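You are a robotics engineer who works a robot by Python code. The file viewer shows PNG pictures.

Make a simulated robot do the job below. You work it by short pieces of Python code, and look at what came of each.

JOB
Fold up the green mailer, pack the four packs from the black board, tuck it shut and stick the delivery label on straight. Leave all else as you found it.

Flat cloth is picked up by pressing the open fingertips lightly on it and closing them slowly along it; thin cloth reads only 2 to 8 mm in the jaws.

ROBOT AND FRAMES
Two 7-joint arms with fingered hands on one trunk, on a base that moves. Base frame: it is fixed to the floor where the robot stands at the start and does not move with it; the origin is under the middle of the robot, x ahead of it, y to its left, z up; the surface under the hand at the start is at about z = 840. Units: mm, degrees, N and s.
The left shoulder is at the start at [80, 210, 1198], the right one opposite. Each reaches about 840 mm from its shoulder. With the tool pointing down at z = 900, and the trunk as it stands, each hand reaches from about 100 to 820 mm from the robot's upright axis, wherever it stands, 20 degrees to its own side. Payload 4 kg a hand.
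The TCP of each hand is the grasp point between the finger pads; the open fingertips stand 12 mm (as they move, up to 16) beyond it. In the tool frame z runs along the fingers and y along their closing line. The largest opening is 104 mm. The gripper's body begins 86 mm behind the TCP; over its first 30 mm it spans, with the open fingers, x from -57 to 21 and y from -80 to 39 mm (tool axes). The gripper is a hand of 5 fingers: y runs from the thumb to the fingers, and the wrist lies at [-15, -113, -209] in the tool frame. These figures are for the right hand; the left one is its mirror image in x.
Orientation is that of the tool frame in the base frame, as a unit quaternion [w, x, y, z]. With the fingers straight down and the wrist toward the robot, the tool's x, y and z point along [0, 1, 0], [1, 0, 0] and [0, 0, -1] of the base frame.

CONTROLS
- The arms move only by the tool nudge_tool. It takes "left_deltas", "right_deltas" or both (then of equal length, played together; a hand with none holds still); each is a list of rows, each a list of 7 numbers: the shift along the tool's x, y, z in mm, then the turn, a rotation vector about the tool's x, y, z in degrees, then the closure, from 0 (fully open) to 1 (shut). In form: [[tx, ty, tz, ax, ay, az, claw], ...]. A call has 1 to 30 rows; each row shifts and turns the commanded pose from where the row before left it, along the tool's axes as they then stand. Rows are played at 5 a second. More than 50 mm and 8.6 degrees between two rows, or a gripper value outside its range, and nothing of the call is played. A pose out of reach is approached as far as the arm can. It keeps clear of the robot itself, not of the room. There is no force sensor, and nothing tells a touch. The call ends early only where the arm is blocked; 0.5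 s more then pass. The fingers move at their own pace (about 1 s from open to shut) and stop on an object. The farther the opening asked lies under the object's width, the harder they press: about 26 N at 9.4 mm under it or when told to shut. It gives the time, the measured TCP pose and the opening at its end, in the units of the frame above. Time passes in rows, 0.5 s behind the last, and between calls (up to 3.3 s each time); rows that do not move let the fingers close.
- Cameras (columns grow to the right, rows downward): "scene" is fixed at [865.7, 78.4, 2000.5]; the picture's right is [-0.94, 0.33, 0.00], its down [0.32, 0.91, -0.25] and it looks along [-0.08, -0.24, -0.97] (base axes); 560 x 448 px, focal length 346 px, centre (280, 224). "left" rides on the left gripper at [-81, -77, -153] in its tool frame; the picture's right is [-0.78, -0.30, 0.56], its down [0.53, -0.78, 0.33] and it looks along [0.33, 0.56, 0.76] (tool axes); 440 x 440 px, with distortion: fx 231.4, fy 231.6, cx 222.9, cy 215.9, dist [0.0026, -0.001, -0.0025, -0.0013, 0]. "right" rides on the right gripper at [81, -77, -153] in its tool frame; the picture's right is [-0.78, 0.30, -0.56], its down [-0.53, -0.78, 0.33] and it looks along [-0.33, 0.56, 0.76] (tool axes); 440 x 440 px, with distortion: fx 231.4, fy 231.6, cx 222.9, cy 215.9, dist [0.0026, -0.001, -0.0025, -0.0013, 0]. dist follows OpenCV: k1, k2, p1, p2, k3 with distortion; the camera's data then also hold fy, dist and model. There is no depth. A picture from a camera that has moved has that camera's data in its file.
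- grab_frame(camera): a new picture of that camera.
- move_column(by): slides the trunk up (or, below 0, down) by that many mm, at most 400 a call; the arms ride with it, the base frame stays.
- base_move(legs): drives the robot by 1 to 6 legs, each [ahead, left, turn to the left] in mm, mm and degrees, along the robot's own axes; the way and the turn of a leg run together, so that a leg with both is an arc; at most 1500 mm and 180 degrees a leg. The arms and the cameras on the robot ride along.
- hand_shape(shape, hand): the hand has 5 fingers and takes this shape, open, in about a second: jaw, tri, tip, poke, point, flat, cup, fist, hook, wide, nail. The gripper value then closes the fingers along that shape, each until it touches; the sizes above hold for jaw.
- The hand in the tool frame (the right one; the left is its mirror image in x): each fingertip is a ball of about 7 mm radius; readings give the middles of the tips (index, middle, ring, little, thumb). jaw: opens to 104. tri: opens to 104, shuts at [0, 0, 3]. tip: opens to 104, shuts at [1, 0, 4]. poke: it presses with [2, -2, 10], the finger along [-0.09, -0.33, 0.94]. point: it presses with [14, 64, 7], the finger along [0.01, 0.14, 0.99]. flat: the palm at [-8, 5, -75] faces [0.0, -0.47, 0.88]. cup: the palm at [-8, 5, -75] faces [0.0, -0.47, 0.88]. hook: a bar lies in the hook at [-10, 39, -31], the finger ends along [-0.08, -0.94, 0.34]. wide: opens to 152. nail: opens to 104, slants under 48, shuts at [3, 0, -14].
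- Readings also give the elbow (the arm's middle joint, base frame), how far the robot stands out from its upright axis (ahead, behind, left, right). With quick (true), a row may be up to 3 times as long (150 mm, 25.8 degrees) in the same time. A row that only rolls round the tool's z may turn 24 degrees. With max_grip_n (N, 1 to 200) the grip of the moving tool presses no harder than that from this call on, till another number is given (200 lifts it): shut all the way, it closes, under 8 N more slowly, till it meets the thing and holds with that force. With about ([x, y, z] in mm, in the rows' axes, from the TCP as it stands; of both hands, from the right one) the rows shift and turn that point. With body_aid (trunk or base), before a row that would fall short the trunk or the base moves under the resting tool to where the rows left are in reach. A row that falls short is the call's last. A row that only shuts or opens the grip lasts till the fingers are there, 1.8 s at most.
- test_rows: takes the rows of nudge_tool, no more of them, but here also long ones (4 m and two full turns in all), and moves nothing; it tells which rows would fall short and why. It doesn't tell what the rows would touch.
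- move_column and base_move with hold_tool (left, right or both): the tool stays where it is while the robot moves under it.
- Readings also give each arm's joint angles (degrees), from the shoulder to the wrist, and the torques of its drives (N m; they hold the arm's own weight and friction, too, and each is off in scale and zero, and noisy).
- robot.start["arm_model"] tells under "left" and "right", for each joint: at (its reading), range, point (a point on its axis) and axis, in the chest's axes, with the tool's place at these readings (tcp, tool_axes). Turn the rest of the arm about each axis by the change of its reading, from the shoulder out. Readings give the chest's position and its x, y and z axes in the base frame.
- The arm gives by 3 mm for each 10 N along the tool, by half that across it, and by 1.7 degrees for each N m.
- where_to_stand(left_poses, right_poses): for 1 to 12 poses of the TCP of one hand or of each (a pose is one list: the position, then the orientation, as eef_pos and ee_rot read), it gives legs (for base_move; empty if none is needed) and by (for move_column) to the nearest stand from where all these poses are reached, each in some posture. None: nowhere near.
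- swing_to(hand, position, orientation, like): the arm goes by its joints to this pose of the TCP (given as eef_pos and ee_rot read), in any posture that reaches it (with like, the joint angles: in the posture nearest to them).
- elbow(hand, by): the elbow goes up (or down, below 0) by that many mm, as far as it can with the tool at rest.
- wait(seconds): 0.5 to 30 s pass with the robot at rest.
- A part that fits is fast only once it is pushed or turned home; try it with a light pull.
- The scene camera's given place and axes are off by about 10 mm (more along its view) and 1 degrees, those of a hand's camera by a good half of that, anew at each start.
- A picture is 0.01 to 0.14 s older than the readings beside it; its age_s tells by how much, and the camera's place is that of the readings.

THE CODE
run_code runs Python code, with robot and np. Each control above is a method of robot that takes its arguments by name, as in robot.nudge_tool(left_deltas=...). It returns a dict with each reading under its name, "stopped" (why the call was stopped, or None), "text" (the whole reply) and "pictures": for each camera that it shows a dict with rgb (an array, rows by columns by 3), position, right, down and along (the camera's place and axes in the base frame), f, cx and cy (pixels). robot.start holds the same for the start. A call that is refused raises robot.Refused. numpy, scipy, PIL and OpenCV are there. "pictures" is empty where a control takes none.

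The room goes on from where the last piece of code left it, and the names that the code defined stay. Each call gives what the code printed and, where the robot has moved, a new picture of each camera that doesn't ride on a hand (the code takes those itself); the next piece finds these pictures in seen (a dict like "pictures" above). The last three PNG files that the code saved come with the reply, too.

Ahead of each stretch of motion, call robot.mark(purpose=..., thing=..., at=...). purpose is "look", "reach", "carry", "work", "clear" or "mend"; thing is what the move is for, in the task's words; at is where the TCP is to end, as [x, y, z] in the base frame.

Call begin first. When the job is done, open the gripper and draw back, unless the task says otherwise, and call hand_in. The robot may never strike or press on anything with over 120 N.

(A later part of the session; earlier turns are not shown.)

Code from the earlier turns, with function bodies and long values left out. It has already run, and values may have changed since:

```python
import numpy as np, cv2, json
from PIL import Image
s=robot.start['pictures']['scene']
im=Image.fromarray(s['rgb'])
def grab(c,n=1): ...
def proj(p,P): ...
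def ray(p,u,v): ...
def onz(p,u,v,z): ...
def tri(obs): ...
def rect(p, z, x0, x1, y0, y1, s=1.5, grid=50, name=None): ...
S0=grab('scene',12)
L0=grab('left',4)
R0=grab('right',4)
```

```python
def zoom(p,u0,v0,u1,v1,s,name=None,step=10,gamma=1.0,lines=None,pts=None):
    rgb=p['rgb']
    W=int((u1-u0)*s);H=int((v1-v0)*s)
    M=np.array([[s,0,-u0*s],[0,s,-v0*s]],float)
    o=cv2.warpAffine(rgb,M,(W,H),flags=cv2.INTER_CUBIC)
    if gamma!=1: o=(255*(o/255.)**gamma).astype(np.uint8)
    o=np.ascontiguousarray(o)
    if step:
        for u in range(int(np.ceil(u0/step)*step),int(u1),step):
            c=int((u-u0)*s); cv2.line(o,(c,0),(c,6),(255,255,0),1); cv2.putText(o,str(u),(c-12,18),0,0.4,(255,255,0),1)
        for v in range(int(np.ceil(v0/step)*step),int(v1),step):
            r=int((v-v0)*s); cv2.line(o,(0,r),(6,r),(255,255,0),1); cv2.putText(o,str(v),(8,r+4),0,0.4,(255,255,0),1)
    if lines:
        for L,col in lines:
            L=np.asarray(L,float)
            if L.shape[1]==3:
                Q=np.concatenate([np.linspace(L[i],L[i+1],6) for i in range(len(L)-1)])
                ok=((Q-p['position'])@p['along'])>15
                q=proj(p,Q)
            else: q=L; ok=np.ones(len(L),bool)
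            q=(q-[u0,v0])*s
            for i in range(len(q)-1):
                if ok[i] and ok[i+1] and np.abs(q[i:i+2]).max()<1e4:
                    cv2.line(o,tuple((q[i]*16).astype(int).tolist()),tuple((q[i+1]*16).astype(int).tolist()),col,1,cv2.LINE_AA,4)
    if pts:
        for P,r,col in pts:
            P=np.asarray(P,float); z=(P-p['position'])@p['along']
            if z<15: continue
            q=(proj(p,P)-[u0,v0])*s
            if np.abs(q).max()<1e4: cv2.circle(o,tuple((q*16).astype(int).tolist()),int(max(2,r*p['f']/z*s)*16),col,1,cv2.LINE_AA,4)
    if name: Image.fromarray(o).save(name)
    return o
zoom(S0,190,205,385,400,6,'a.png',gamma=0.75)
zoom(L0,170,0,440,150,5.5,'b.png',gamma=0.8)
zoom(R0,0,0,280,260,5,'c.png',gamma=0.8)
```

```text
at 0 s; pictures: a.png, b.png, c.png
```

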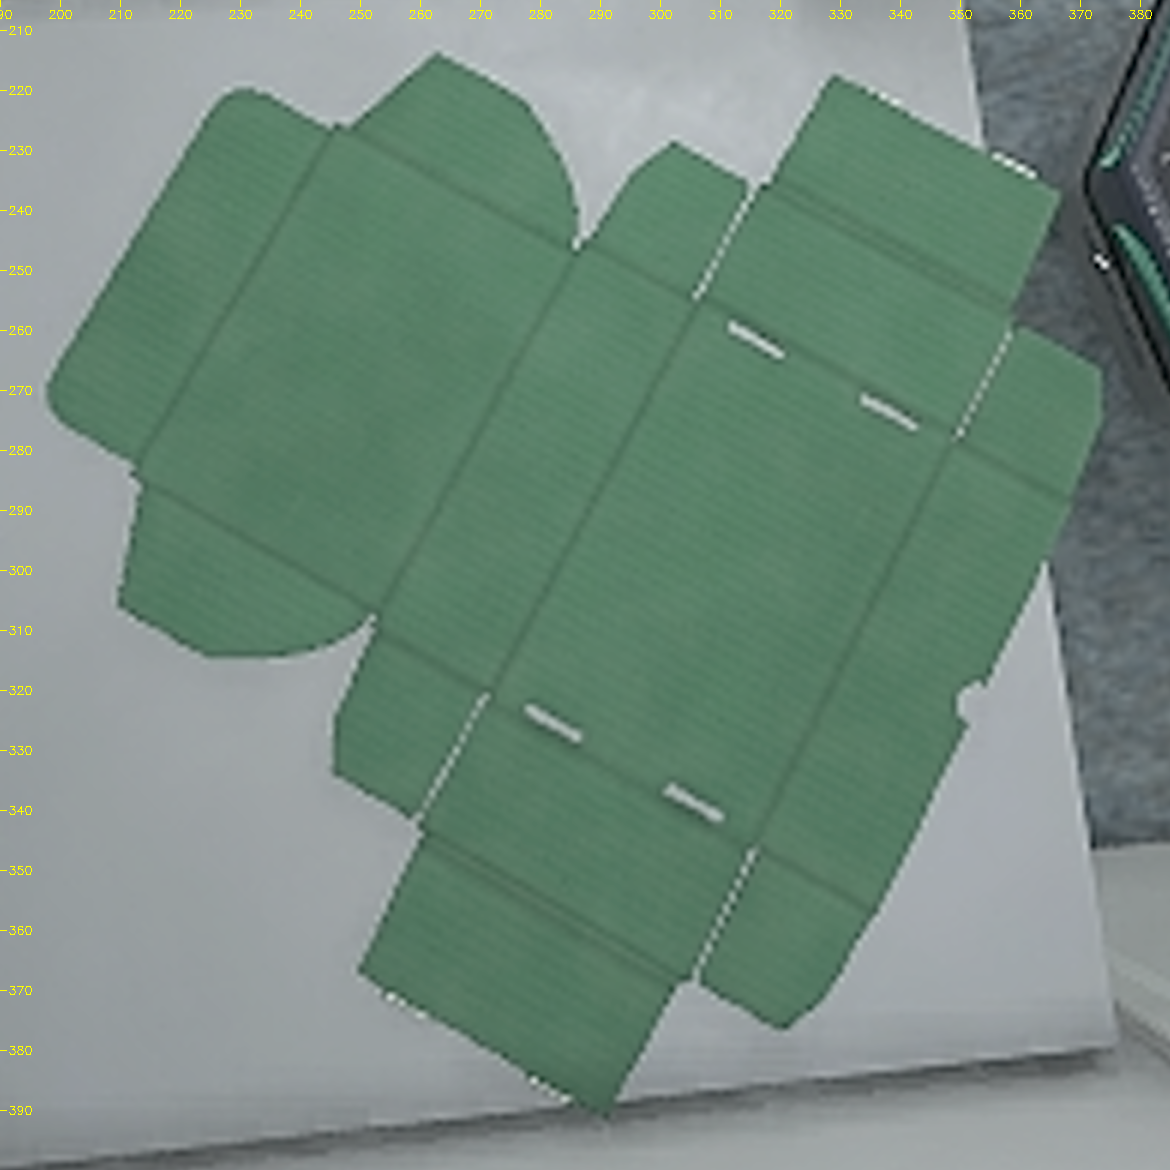

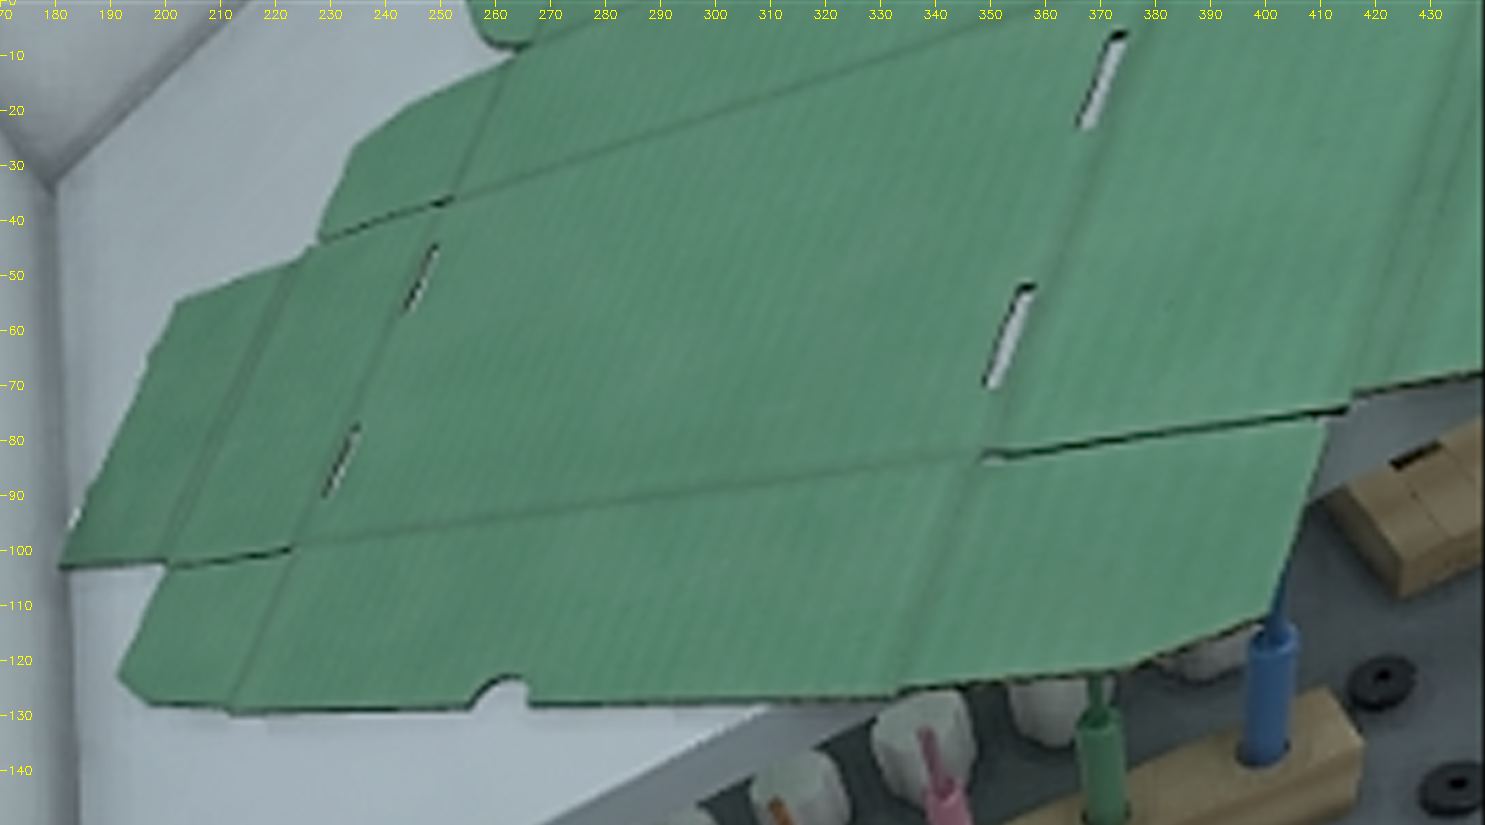

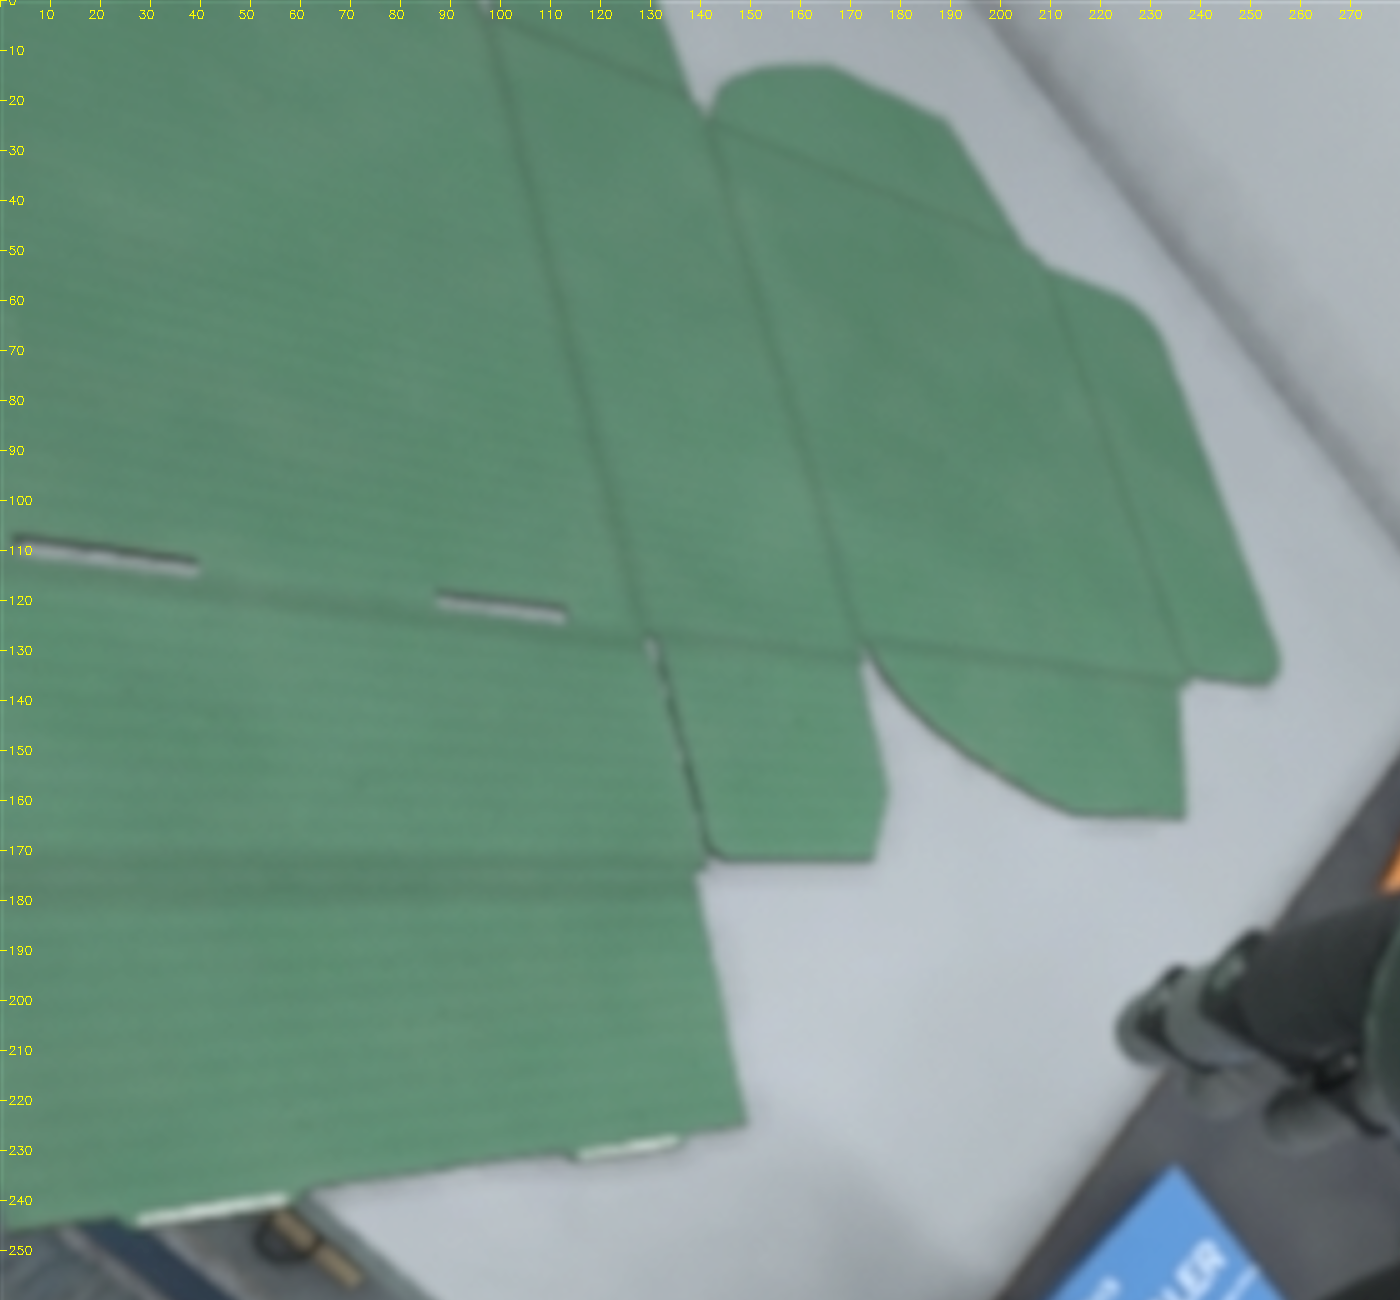

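```python
from scipy.spatial.transform import Rotation as Rot
from scipy.optimize import least_squares
def Rv(v): return Rot.from_rotvec(np.radians(np.asarray(v,float))).as_matrix()
def T_(R=None,t=(0,0,0)):
    T=np.eye(4); T[:3,3]=t
    if R is not None: T[:3,:3]=R
    return T
def ap(T,P): return np.asarray(P,float)@T[:3,:3].T+T[:3,3]
# panel frames: x outward from hinge, y along the hinge, z inside normal
def hinge(T,px,py,dirdeg,ang): return T@T_(Rv([0,0,dirdeg]),(px,py,0))@T_(Rv([0,-ang,0]))
G0=dict(X=755,Y=80,Z=843,psi=-48,a=123,b=82,Hf=70,Hb=72,Hs=72,g=8,Hi=72,wi=77,ae=120,Le=70,he=52,he0=2,Lc=45,hc=67,al=113,Ll=160,Lw=68,xw1=142,xw0=90,Lt=62,sy=117,sx=42,wn=12,
 F=3,B=3,L=3,R=3,Lg=0,Rg=0,Li=3,Ri=3,FL=3,FR=3,BL=3,BR=3,lid=0,WL=3,WR=3,tuck=3)
def frames(g):
    T={}
    T['base']=T_(Rv([0,0,g['psi']])@Rv([g.get('rx',0),g.get('ry',0),0]),(g['X'],g['Y'],g['Z']))
    T['F']=hinge(T['base'],-g['b'],0,180,g['F']); T['B']=hinge(T['base'],g['b'],0,0,g['B'])
    for s,sg in (('L',1),('R',-1)):
        T[s]=hinge(T['base'],0,sg*g['a'],90*sg,g[s])
        T[s+'g']=hinge(T[s],g['Hs'],0,0,g[s+'g']); T[s+'i']=hinge(T[s+'g'],g['g'],0,0,g[s+'i'])
        T['F'+s]=hinge(T['F'],0,-sg*g['ae'],-90*sg,g['F'+s]); T['B'+s]=hinge(T['B'],0,sg*g['ae'],90*sg,g['B'+s])
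    T['lid']=hinge(T['B'],g['Hb'],0,0,g['lid']); T['tuck']=hinge(T['lid'],g['Ll'],0,0,g['tuck'])
    T['WL']=hinge(T['lid'],0,g['al'],90,g['WL']); T['WR']=hinge(T['lid'],0,-g['al'],-90,g['WR'])
    return T
EARS={'FL':1,'FR':-1,'BL':-1,'BR':1}
def feats(g):
    T=frames(g); f={}
    def P(k,x,y): return ap(T[k],[x,y,0])
    for s,sg in (('L',1),('R',-1)):
        for e,eg in (('F',-1),('B',1)):
            f['slot'+e+s]=P('base',eg*g['sx'],sg*g['sy'])-[0,0,1]
            f['c'+e+s]=P('base',eg*g['b'],sg*g['a'])
            f['io'+e+s]=P(s+'i',g['Hi'],-sg*eg*g['wi']); f['ir'+e+s]=P(s+'i',0,-sg*eg*g['wi'])
            k=e+s; y=EARS[k]
            f['e0'+k]=P(k,g['Le'],y*g['he0']); f['e1'+k]=P(k,g['Le'],y*g['he']); f['e2'+k]=P(k,g['Lc'],y*g['hc'])
        f['ft'+s]=P('F',g['Hf'],-sg*g['ae']); f['n'+s]=P('F',g['Hf'],-sg*g['wn'])
        f['lr'+s]=P('lid',0,sg*g['al']); f['lf'+s]=P('lid',g['Ll'],sg*g['al'])
        f['w1'+s]=P('W'+s,g['Lw'],-sg*g['xw1']); f['w0'+s]=P('W'+s,g['Lw'],-sg*g['xw0'])
    return f
def Z(d,u0,v0,s): return {k:(u0+v[0]/s,v0+v[1]/s) for k,v in d.items()}
oS=Z(dict(slotBR=(756,339),slotFR=(888,412),slotBL=(553,723),slotFL=(694,802),cBR=(696,302),cFR=(955,442),cBL=(488,692),cFL=(757,845),
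 ioBR=(835,74),ioFR=(1061,196),ioBL=(358,971),ioFL=(607,1117),irBR=(771,185),irFR=(1010,314),irBL=(423,838),irFL=(680,983),
 e0FR=(1015,325),e1FR=(1101,371),e2FR=(1102,410),ftR=(1069,497),e0FL=(698,982),e1FL=(783,1030),e2FL=(823,1000),ftL=(875,912),
 e0BR=(749,181),e1BR=(674,141),e2BR=(636,172),e0BL=(414,820),e1BL=(333,773),e2BL=(335,725),nR=(986,685),nL=(967,724),
 lrR=(578,250),lrL=(372,612),lfR=(335,128),lfL=(133,472),w1R=(437,53),w0R=(524,100),w1L=(118,604),w0L=(207,656)),190,205,6)
oL=Z(dict(slotBR=(1103,80),slotFR=(1009,336),slotBL=(421,278),slotFL=(342,461),cFR=(995,451),cFL=(295,547),cBL=(450,198),ioBL=(177,302),ioFL=(60,567),
 e1FL=(117,677),e2FL=(150,704),ftL=(230,710),e0FR=(1328,420),e1FR=(1270,613),e2FR=(1130,664),ftR=(897,692),e0BL=(318,238),e1BL=(353,147),e2BL=(405,105),nL=(470,706),nR=(529,702),irFR=(1385,388)),170,0,5.5)
oR=Z(dict(slotFR=(106,555),slotBR=(502,608),cBR=(648,640),ioBR=(748,1125),irBR=(698,895),e0BR=(722,860),e1BR=(874,859),e2BR=(889,792),w1R=(1186,818),w0R=(1075,811),w1L=(945,118),w0L=(830,65),lrL=(708,120),lrR=(862,638),lfR=(1190,680),lfL=(1048,268)),0,0,5)
def corr(p,c):
    q=dict(p); A=np.stack([p['right'],p['down'],p['along']],1)
    u,_,vt=np.linalg.svd(A); A=u@vt
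    q['position']=p['position']+A@c[:3]; B=A@Rv(c[3:6])
    q['right'],q['down'],q['along']=B[:,0],B[:,1],B[:,2]; return q
keys=list(G0)
ANG=['F','B','L','R','Lg','Rg','Li','Ri','FL','FR','BL','BR','lid','WL','WR','tuck']
def res(x):
    g=dict(zip(keys,x[:len(keys)])); c=x[len(keys):].reshape(3,6); f=feats(g); r=[]
    for p,o,ci,sig in ((S0,oS,c[0],.4),(L0,oL,c[1],.7),(R0,oR,c[2],.8)):
        q=corr(p,ci)
        r+= [((proj(q,f[k])-o[k])/sig) for k in o]
    r.append(c[0]/[7,7,14,.7,.7,.7]); r.append(c[1]/[4,4,6,.4,.4,.4]); r.append(c[2]/[4,4,6,.4,.4,.4])
    r.append([(g['Z']-843)/8,(g['g']-8)/1.5,(g['Lt']-62)/1,g['Lg']/3,g['Rg']/3]); r.append([(g[k]-G0[k])/8 for k in ANG])
    return np.concatenate(r)
sol=least_squares(res,np.r_[[G0[k] for k in keys],np.zeros(18)],loss='soft_l1')
cov=np.linalg.inv(sol.jac.T@sol.jac); sd=np.sqrt(np.diag(cov))
G=dict(zip(keys,sol.x)); C=sol.x[len(keys):].reshape(3,6)
print(' '.join(f'{k}={G[k]:.1f}({s:.1f})' for k,s in zip(keys,sd))); print(C.round(2)); print(np.sqrt(np.mean(sol.fun**2)))
```

```text
X=747.9(6.7) Y=90.7(4.7) Z=843.8(5.9) psi=-48.1(0.3) a=120.3(1.7) b=80.3(1.1) Hf=70.2(1.2) Hb=73.0(1.6) Hs=73.0(2.1) g=8.0(1.5) Hi=72.2(1.3) wi=73.9(1.1) ae=120.5(1.7) Le=73.8(1.3) he=53.2(1.0) he0=4.2(0.8) Lc=50.5(1.1) hc=64.8(1.1) al=111.1(1.6) Ll=154.6(2.6) Lw=64.1(1.3) xw1=123.9(2.1) xw0=67.5(1.6) Lt=62.0(1.0) sy=116.4(1.6) sx=41.8(0.7) wn=11.2(0.8) F=-1.2(0.9) B=0.7(1.2) L=-2.0(3.2) R=-2.8(1.1) Lg=-0.0(2.8) Rg=0.0(2.7) Li=3.1(6.4) Ri=3.9(3.7) FL=-0.5(1.4) FR=0.0(1.0) BL=-1.2(1.4) BR=0.2(1.5) lid=-1.8(1.5) WL=1.8(2.0) WR=0.7(2.0) tuck=3.0(8.0)
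[[ 2.71  4.66  7.17 -0.78  0.65  0.15]
 [ 0.22  4.27 -4.2   0.05  0.04  0.27]
 [ 4.81 -2.06 10.09  0.23  0.53 -0.04]]
0.8281490307042338
at 0 s; pictures: none, as the robot has not moved
```

```python
CS,CL,CR=C.copy()
Sc=corr(S0,CS); Lc=corr(L0,CL); Rc=corr(R0,CR)
for n,(u,v) in dict(tFL=(941/2.5,950/2.5),tBL=(458/2.5,1002/2.5),tFR=(827/2.5,183/2.5),tBR=(434/2.5,212/2.5),bBL=(454/2.5,511/2.5)).items():
    print(n,onz(Sc,u-.3,v-.3,841).round())
zoom(S0,330,280,560,448,5,'a.png',gamma=0.8)
zoom(S0,165,55,365,215,6,'b.png',gamma=0.7)
zoom(R0,170,110,440,440,3.5,'c.png',gamma=0.7)
```

```text
tFL [644. 386. 841.]
tBL [1221.  242.  841.]
tFR [ 375. -679.  841.]
tBR [ 958. -827.  841.]
bBL [1057. -361.  841.]
at 0 s; pictures: a.png, b.png, c.png
```

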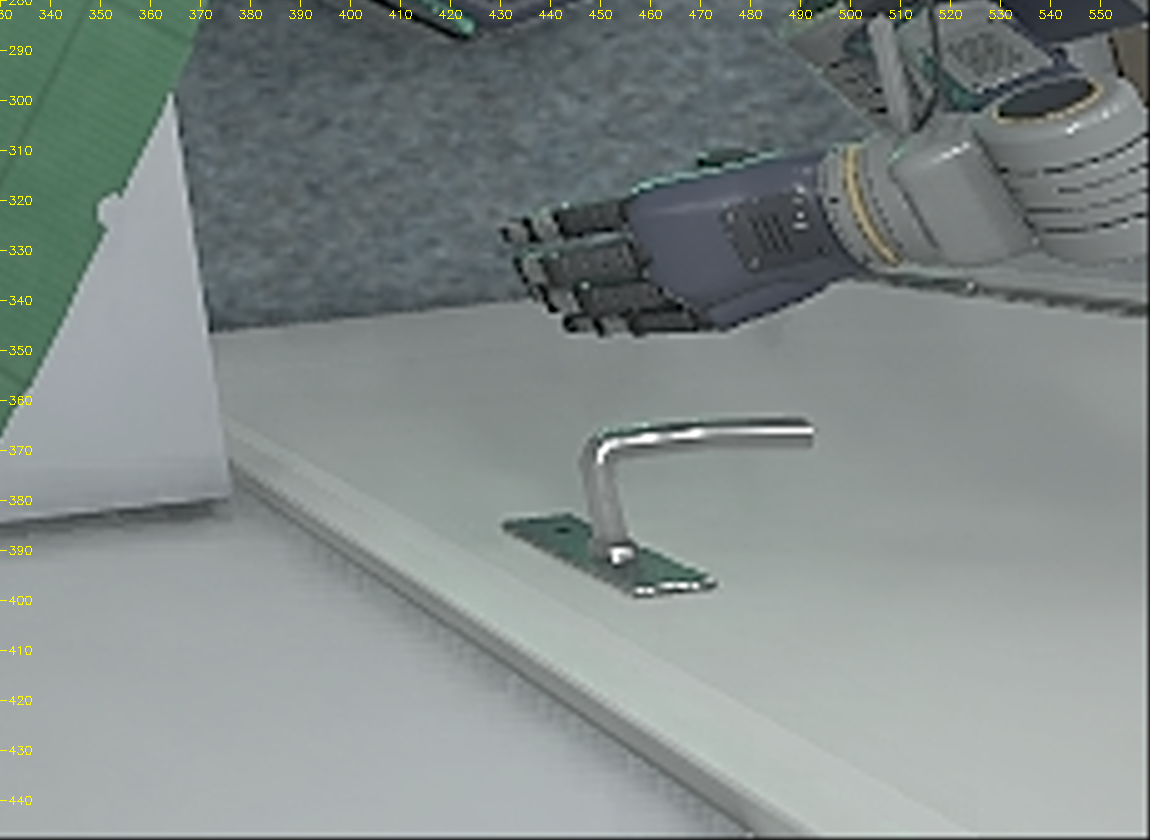

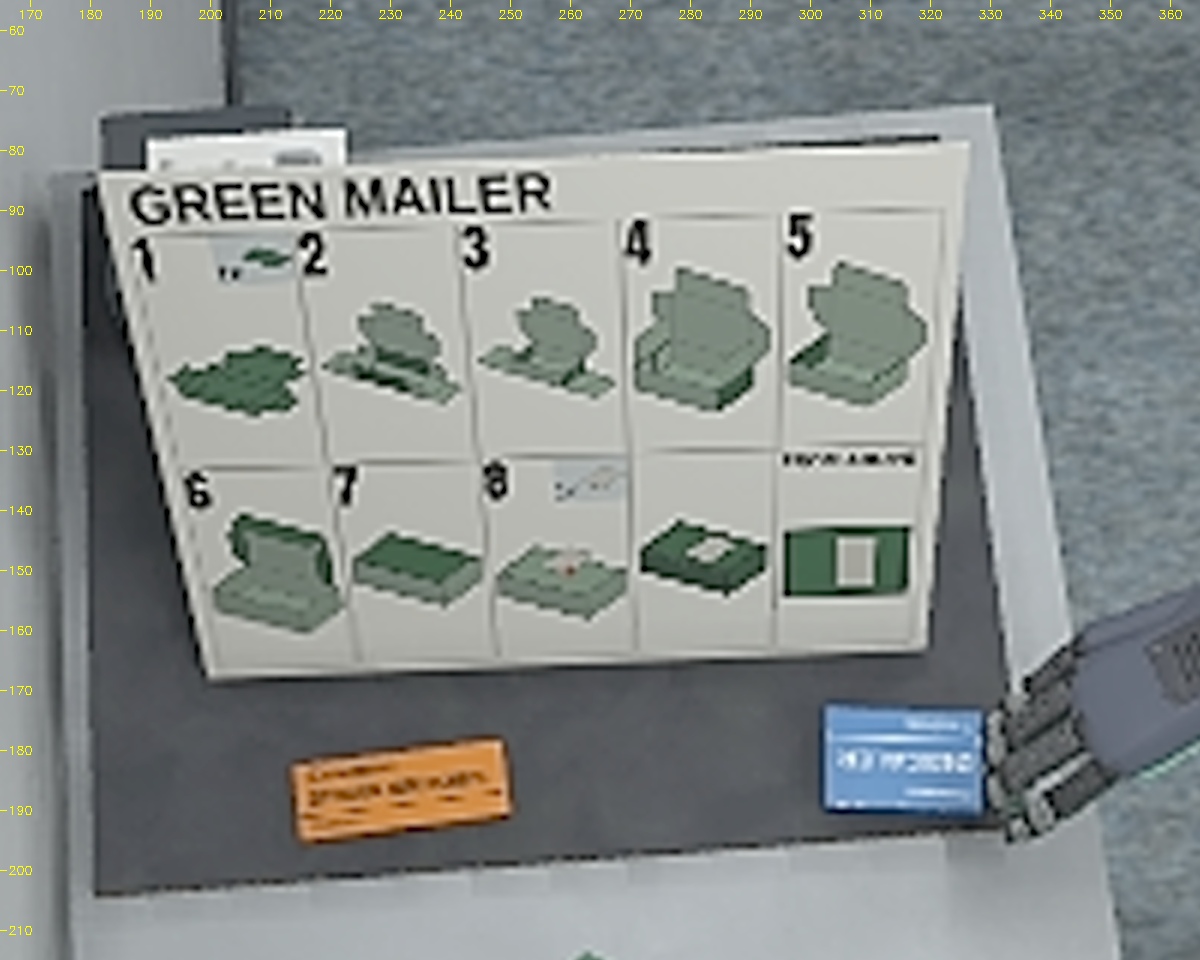

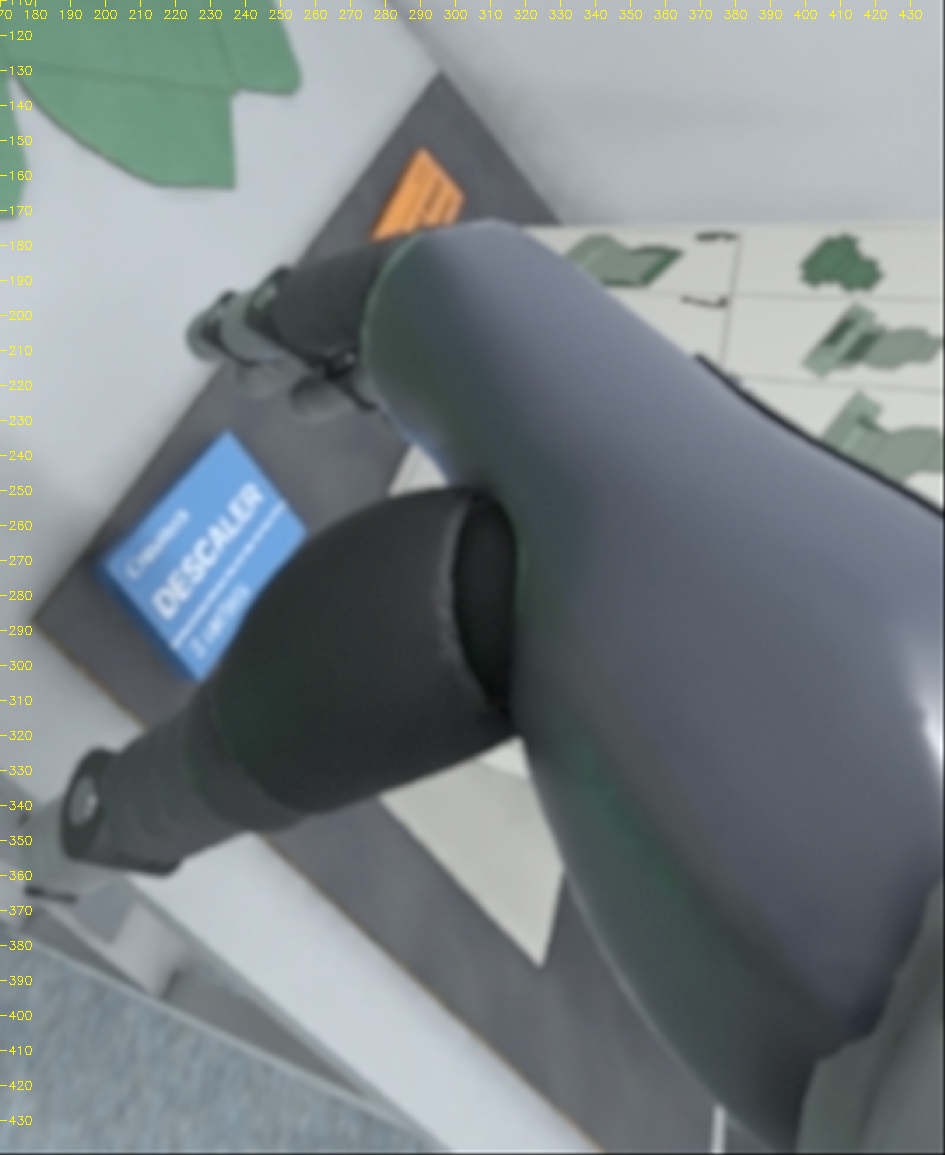

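```python
def qR(q): return Rot.from_quat([q[1],q[2],q[3],q[0]]).as_matrix()
def Rq(R):
    q=Rot.from_matrix(R).as_quat(); return [q[3],q[0],q[1],q[2]]
ST=robot.start
def pose(r,h): return T_(qR(r[h+'_ee_rot']),r[h+'_eef_pos'])
TW=T_(Rv([0,0,-14.1]),(644,386,0)); iTW=np.linalg.inv(TW)
def onplane(p,u,v,P0,n):
    d=ray(p,u,v); return p['position']+d*((np.asarray(P0)-p['position'])@n)/(d@n)
print('door foot',ap(iTW,onz(Sc,375,346,0)).round(),ap(iTW,onz(Sc,428,340,0)).round())
for vv in (0,-30):
    print('handle root',ap(iTW,onplane(Sc,453,391,ap(TW,[0,vv,0]),TW[:3,1])).round())
for z in (1000,1050):
    print('handle',[ap(iTW,onz(Sc,u,v,z)).round() for u,v in ((450,368),(492,366))])
a=[]
for h,p in (('left',Lc),('right',Rc)):
    T=pose(ST,h); tips=ap(T,ST[h+'_fingertips'])
    q=proj(p,tips)
    pts=[(t,7,(255,0,0)) for t in tips]
    a.append(np.hstack([zoom(p,q[0][0]-40,q[0][1]-35,q[0][0]+40,q[0][1]+35,8,gamma=.6,pts=pts)[:550,:630],zoom(p,q[4][0]-40,q[4][1]-35,q[4][0]+40,q[4][1]+35,8,gamma=.6,pts=pts)[:550,:630]]))
Image.fromarray(np.vstack(a)).save('a.png')
pts=[(t,7,(255,0,0)) for h in ('left','right') for t in ap(pose(ST,h),ST[h+'_fingertips'])]+[(R0['position'],10,(255,255,0)),(L0['position'],10,(255,255,0)),(ap(pose(ST,'right'),[-15,-113,-209]),50,(0,255,255)),(ST['right_elbow'],50,(0,255,255))]
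zoom(Sc,320,50,560,210,6,'b.png',gamma=.7,pts=pts)
```

```text
door foot [-232.    7.    0.] [-528.    4.    0.]
handle root [-135.    0. 1054.]
handle root [ -83.  -30. 1171.]
handle [array([-164.,  -43., 1000.]), array([-278.,  -37., 1000.])]
handle [array([-141.,  -53., 1050.]), array([-250.,  -47., 1050.])]
at 0 s; pictures: a.png, b.png
```

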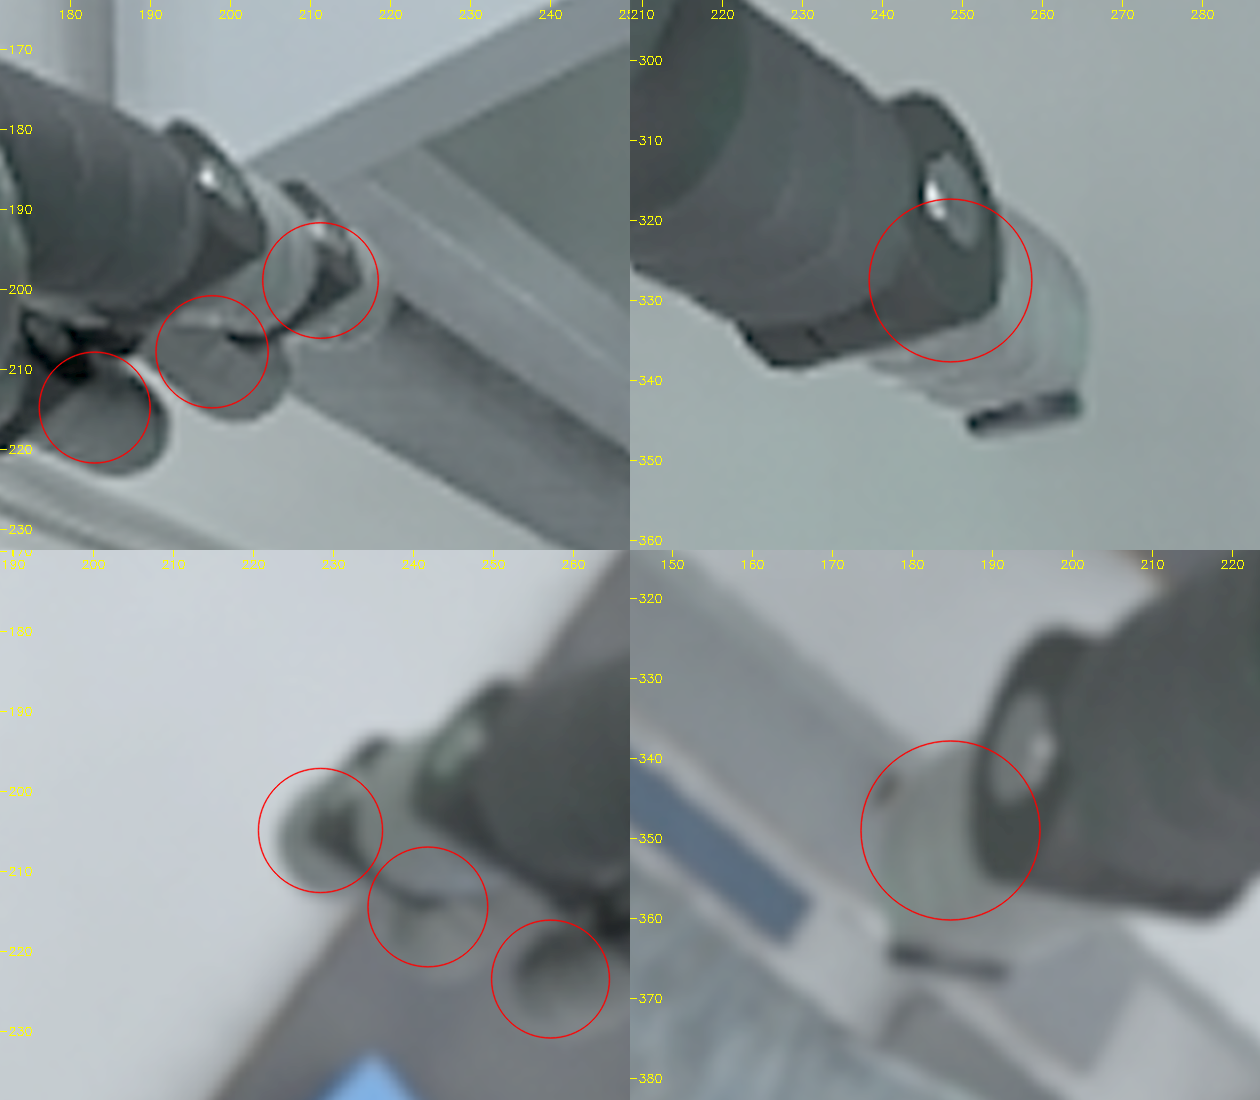

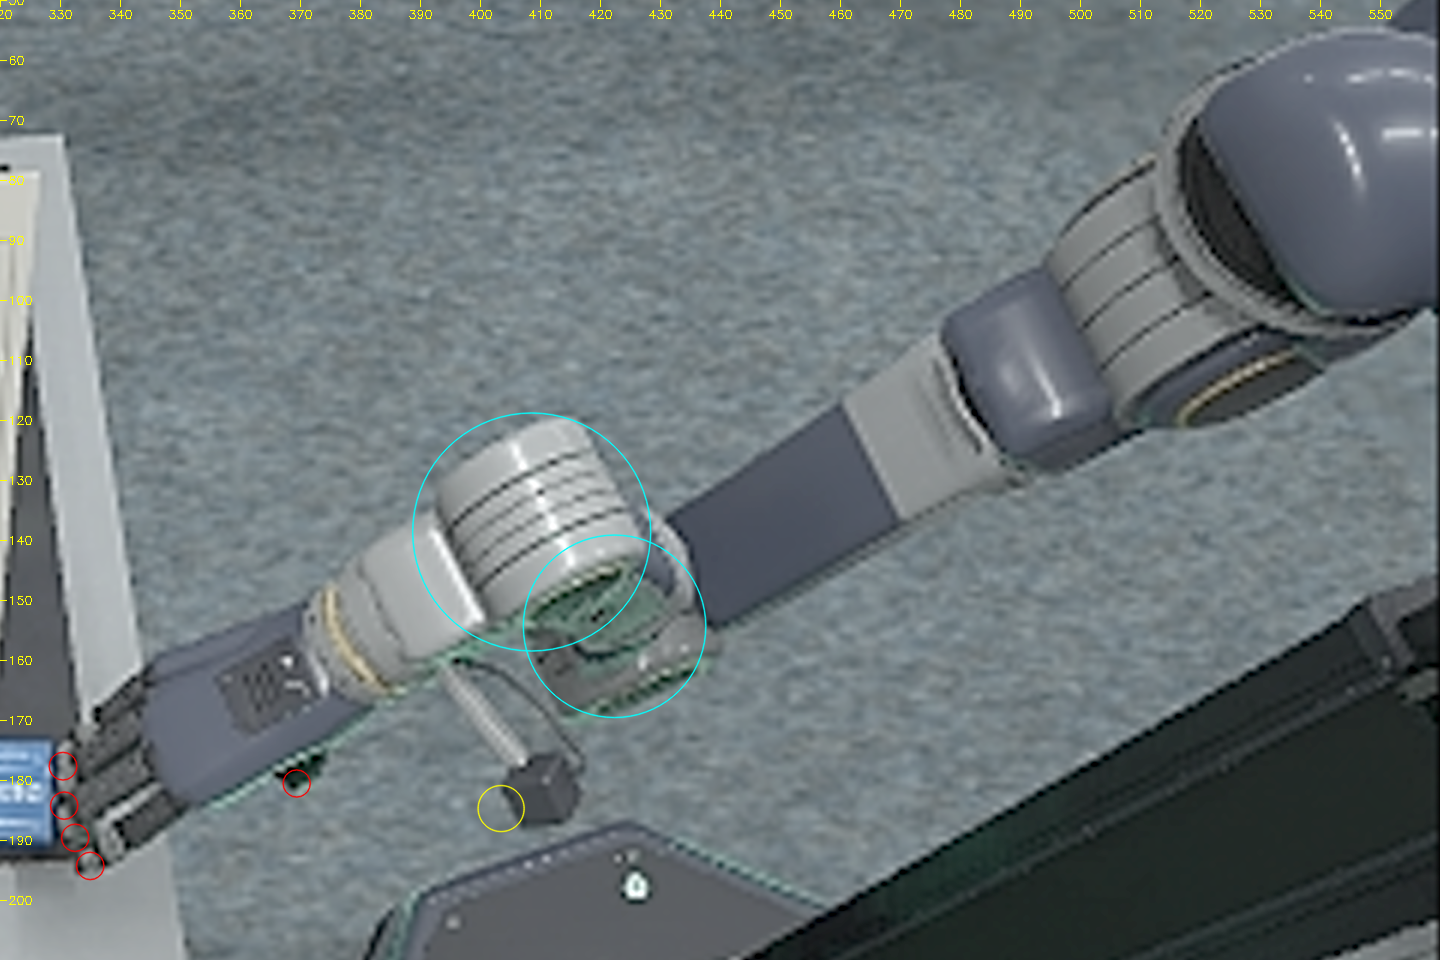

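```python
TR=pose(ST,'right'); iTR=np.linalg.inv(TR)
for n,a,b in (('idxPIP',(339.2,189.2),(250,198)),('thumbIP',(369.5,180.0),(203,341)),('idxMCP',(352.5,184.2),(290,198))):
    X,e=tri([(Sc,*a),(Rc,*b)]); print(n,ap(iTR,X).round(),e)
JAW0=np.array([[6,59,3],[-11,59,4],[-28,60,0],[-43,57,-19],[0,-60,2.]]); JAW1=np.array([[6,7,4],[-11,7,4],[-27,8,0],[-42,10,-12],[0,-8,3.]])
KN=np.array([[8,26,-66],[-11,29,-67],[-29,26,-68],[-46,20,-70.]]); FLEN=[86,88,84,72]
THB=np.array([2,-22,-78.])
def handcaps(tips,h='right'):
    # tips given for the right hand (mirror done here); returns list (name,a,b,r)
    c=[]
    for i in range(4):
        K=KN[i];t=np.asarray(tips[i],float);d=t-K;L=np.linalg.norm(d);e=d/L
        n=np.array([0,e[2],-e[1]]); bul=np.sqrt(max(FLEN[i]**2-L*L,0))*0.40
        p1=K+e*L*0.42+n*bul; p2=K+e*L*0.76+n*bul*0.7
        c+=[(f'f{i}a',K,p1,9),(f'f{i}b',p1,p2,8),(f'f{i}c',p2,t,7)]
    t=np.asarray(tips[4],float);d=t-THB;L=np.linalg.norm(d);e=d/L;n=np.array([0,-e[2],e[1]])
    p1=THB+e*L*0.4+n*6;p2=THB+e*L*0.75+n*5
    c+=[('ta',THB,p1,14),('tb',p1,p2,9),('tc',p2,t,7)]
    for x in (6,-16,-40): c.append(('palm',np.array([x*0.6-6,-28,-102.]),np.array([x,20,-68.]),17))
    c+=[('fl',np.array([-15,-34,-106.]),np.array([-15,-60,-139.]),28),('wr',np.array([-15,-68,-150.]),np.array([-15,-113,-209.]),40),
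        ('cam',np.array([86,-85,-164.]),np.array([86,-85,-164.]),21),('rod',np.array([86,-85,-164.]),np.array([10,-68,-150.]),8)]
    m=np.array([1,1,1.]) if h=='right' else np.array([-1,1,1.])
    return [(n,a*m,b*m,r) for n,a,b,r in c]
def jaw(c): return JAW0+(JAW1-JAW0)*c+np.array([0,0,1.])*4*c*(1-c)*3
def mir(t,h): return np.asarray(t,float)*([1,1,1] if h=='right' else [-1,1,1])
def spheres(caps,T,step=6):
    P=[];Rr=[];N=[]
    for n,a,b,r in caps:
        k=max(1,int(np.ceil(np.linalg.norm(b-a)/max(step,r*0.5))))
        for s in np.linspace(0,1,k+1): P.append(a+(b-a)*s);Rr.append(r);N.append(n)
    return ap(T,np.array(P)),np.array(Rr,float),N
P,Rr,N=spheres(handcaps(ST['right_fingertips']),TR,12)
pts=[(p,r,(255,0,0)) for p,r,n in zip(P,Rr,N)]
zoom(Sc,320,110,440,210,8,'a.png',gamma=.7,pts=pts)
zoom(Rc,140,140,440,440,3,'b.png',gamma=.7,pts=[(p,r,(255,0,0)) for p,r,n in zip(P,Rr,N) if n not in('cam','rod','wr')])
# arm model
AM=ST['arm_model']
def fk(h,q,full=False):
    m=AM[h];T=np.eye(4);pts=[];axs=[]
    for i in range(7):
        p=np.array(m['point'][i]);a=np.array(m['axis'][i]);a=a/np.linalg.norm(a)
        pts.append(ap(T,p));axs.append(T[:3,:3]@a)
        R=Rv(a*(q[i]-m['at'][i])); T=T@T_(R,p-R@p)
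    A=np.array(m['tool_axes']).T;u,_,vt=np.linalg.svd(A)
    Tt=T@T_(u@vt,m['tcp'])
    return (Tt,np.array(pts),np.array(axs)) if full else Tt
def chest(r):
    A=np.array(r['chest axes']).T;u,_,vt=np.linalg.svd(A); return T_(u@vt,r['chest position'])
def ik(h,Tc,Tgoal,q0,it=40):
    q=np.array(q0,float);Tg=np.linalg.inv(Tc)@Tgoal;rg=np.array(AM[h]['range'])
    for k in range(it):
        T,p,a=fk(h,q,True)
        e=np.r_[Tg[:3,3]-T[:3,3],Rot.from_matrix(Tg[:3,:3]@T[:3,:3].T).as_rotvec()*200]
        if np.linalg.norm(e)<0.3: break
        J=np.vstack([np.cross(a,T[:3,3]-p).T,a.T*200])
        w=np.ones(7)
        for _ in range(3):
            dq=np.degrees(w*((J*w).T@np.linalg.solve((J*w)@(J*w).T+100*np.eye(6),e)))
            bad=((q+dq<rg[:,0]+1)&(dq<0))|((q+dq>rg[:,1]-1)&(dq>0))
            if not (bad&(w>0.1)).any(): break
            w[bad]=0.02
        dq*=min(1,10/np.abs(dq).max()); q=np.clip(q+dq,rg[:,0],rg[:,1])
    return q,np.linalg.norm(e),ap(Tc,p)
for h in ('left','right'): print(h,(chest(ST)@fk(h,AM[h]['at']))[:3,3].round(1),ST[h+'_eef_pos'])
```

```text
idxPIP [  4.  49. -30.] [[0.0, 0.2], [0.8, 0.5]]
thumbIP [  2. -52. -19.] [[0.1, -0.5], [-1.9, -2.2]]
idxMCP [ 12.  21. -77.] [[0.1, -1.0], [-4.4, -3.2]]
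left [405.  282.4 981.2] [407.9, 282.4, 980.4]
right [ 523.  -186.5  992.2] [524.0, -184.7, 990.8]
at 0 s; pictures: a.png, b.png
```

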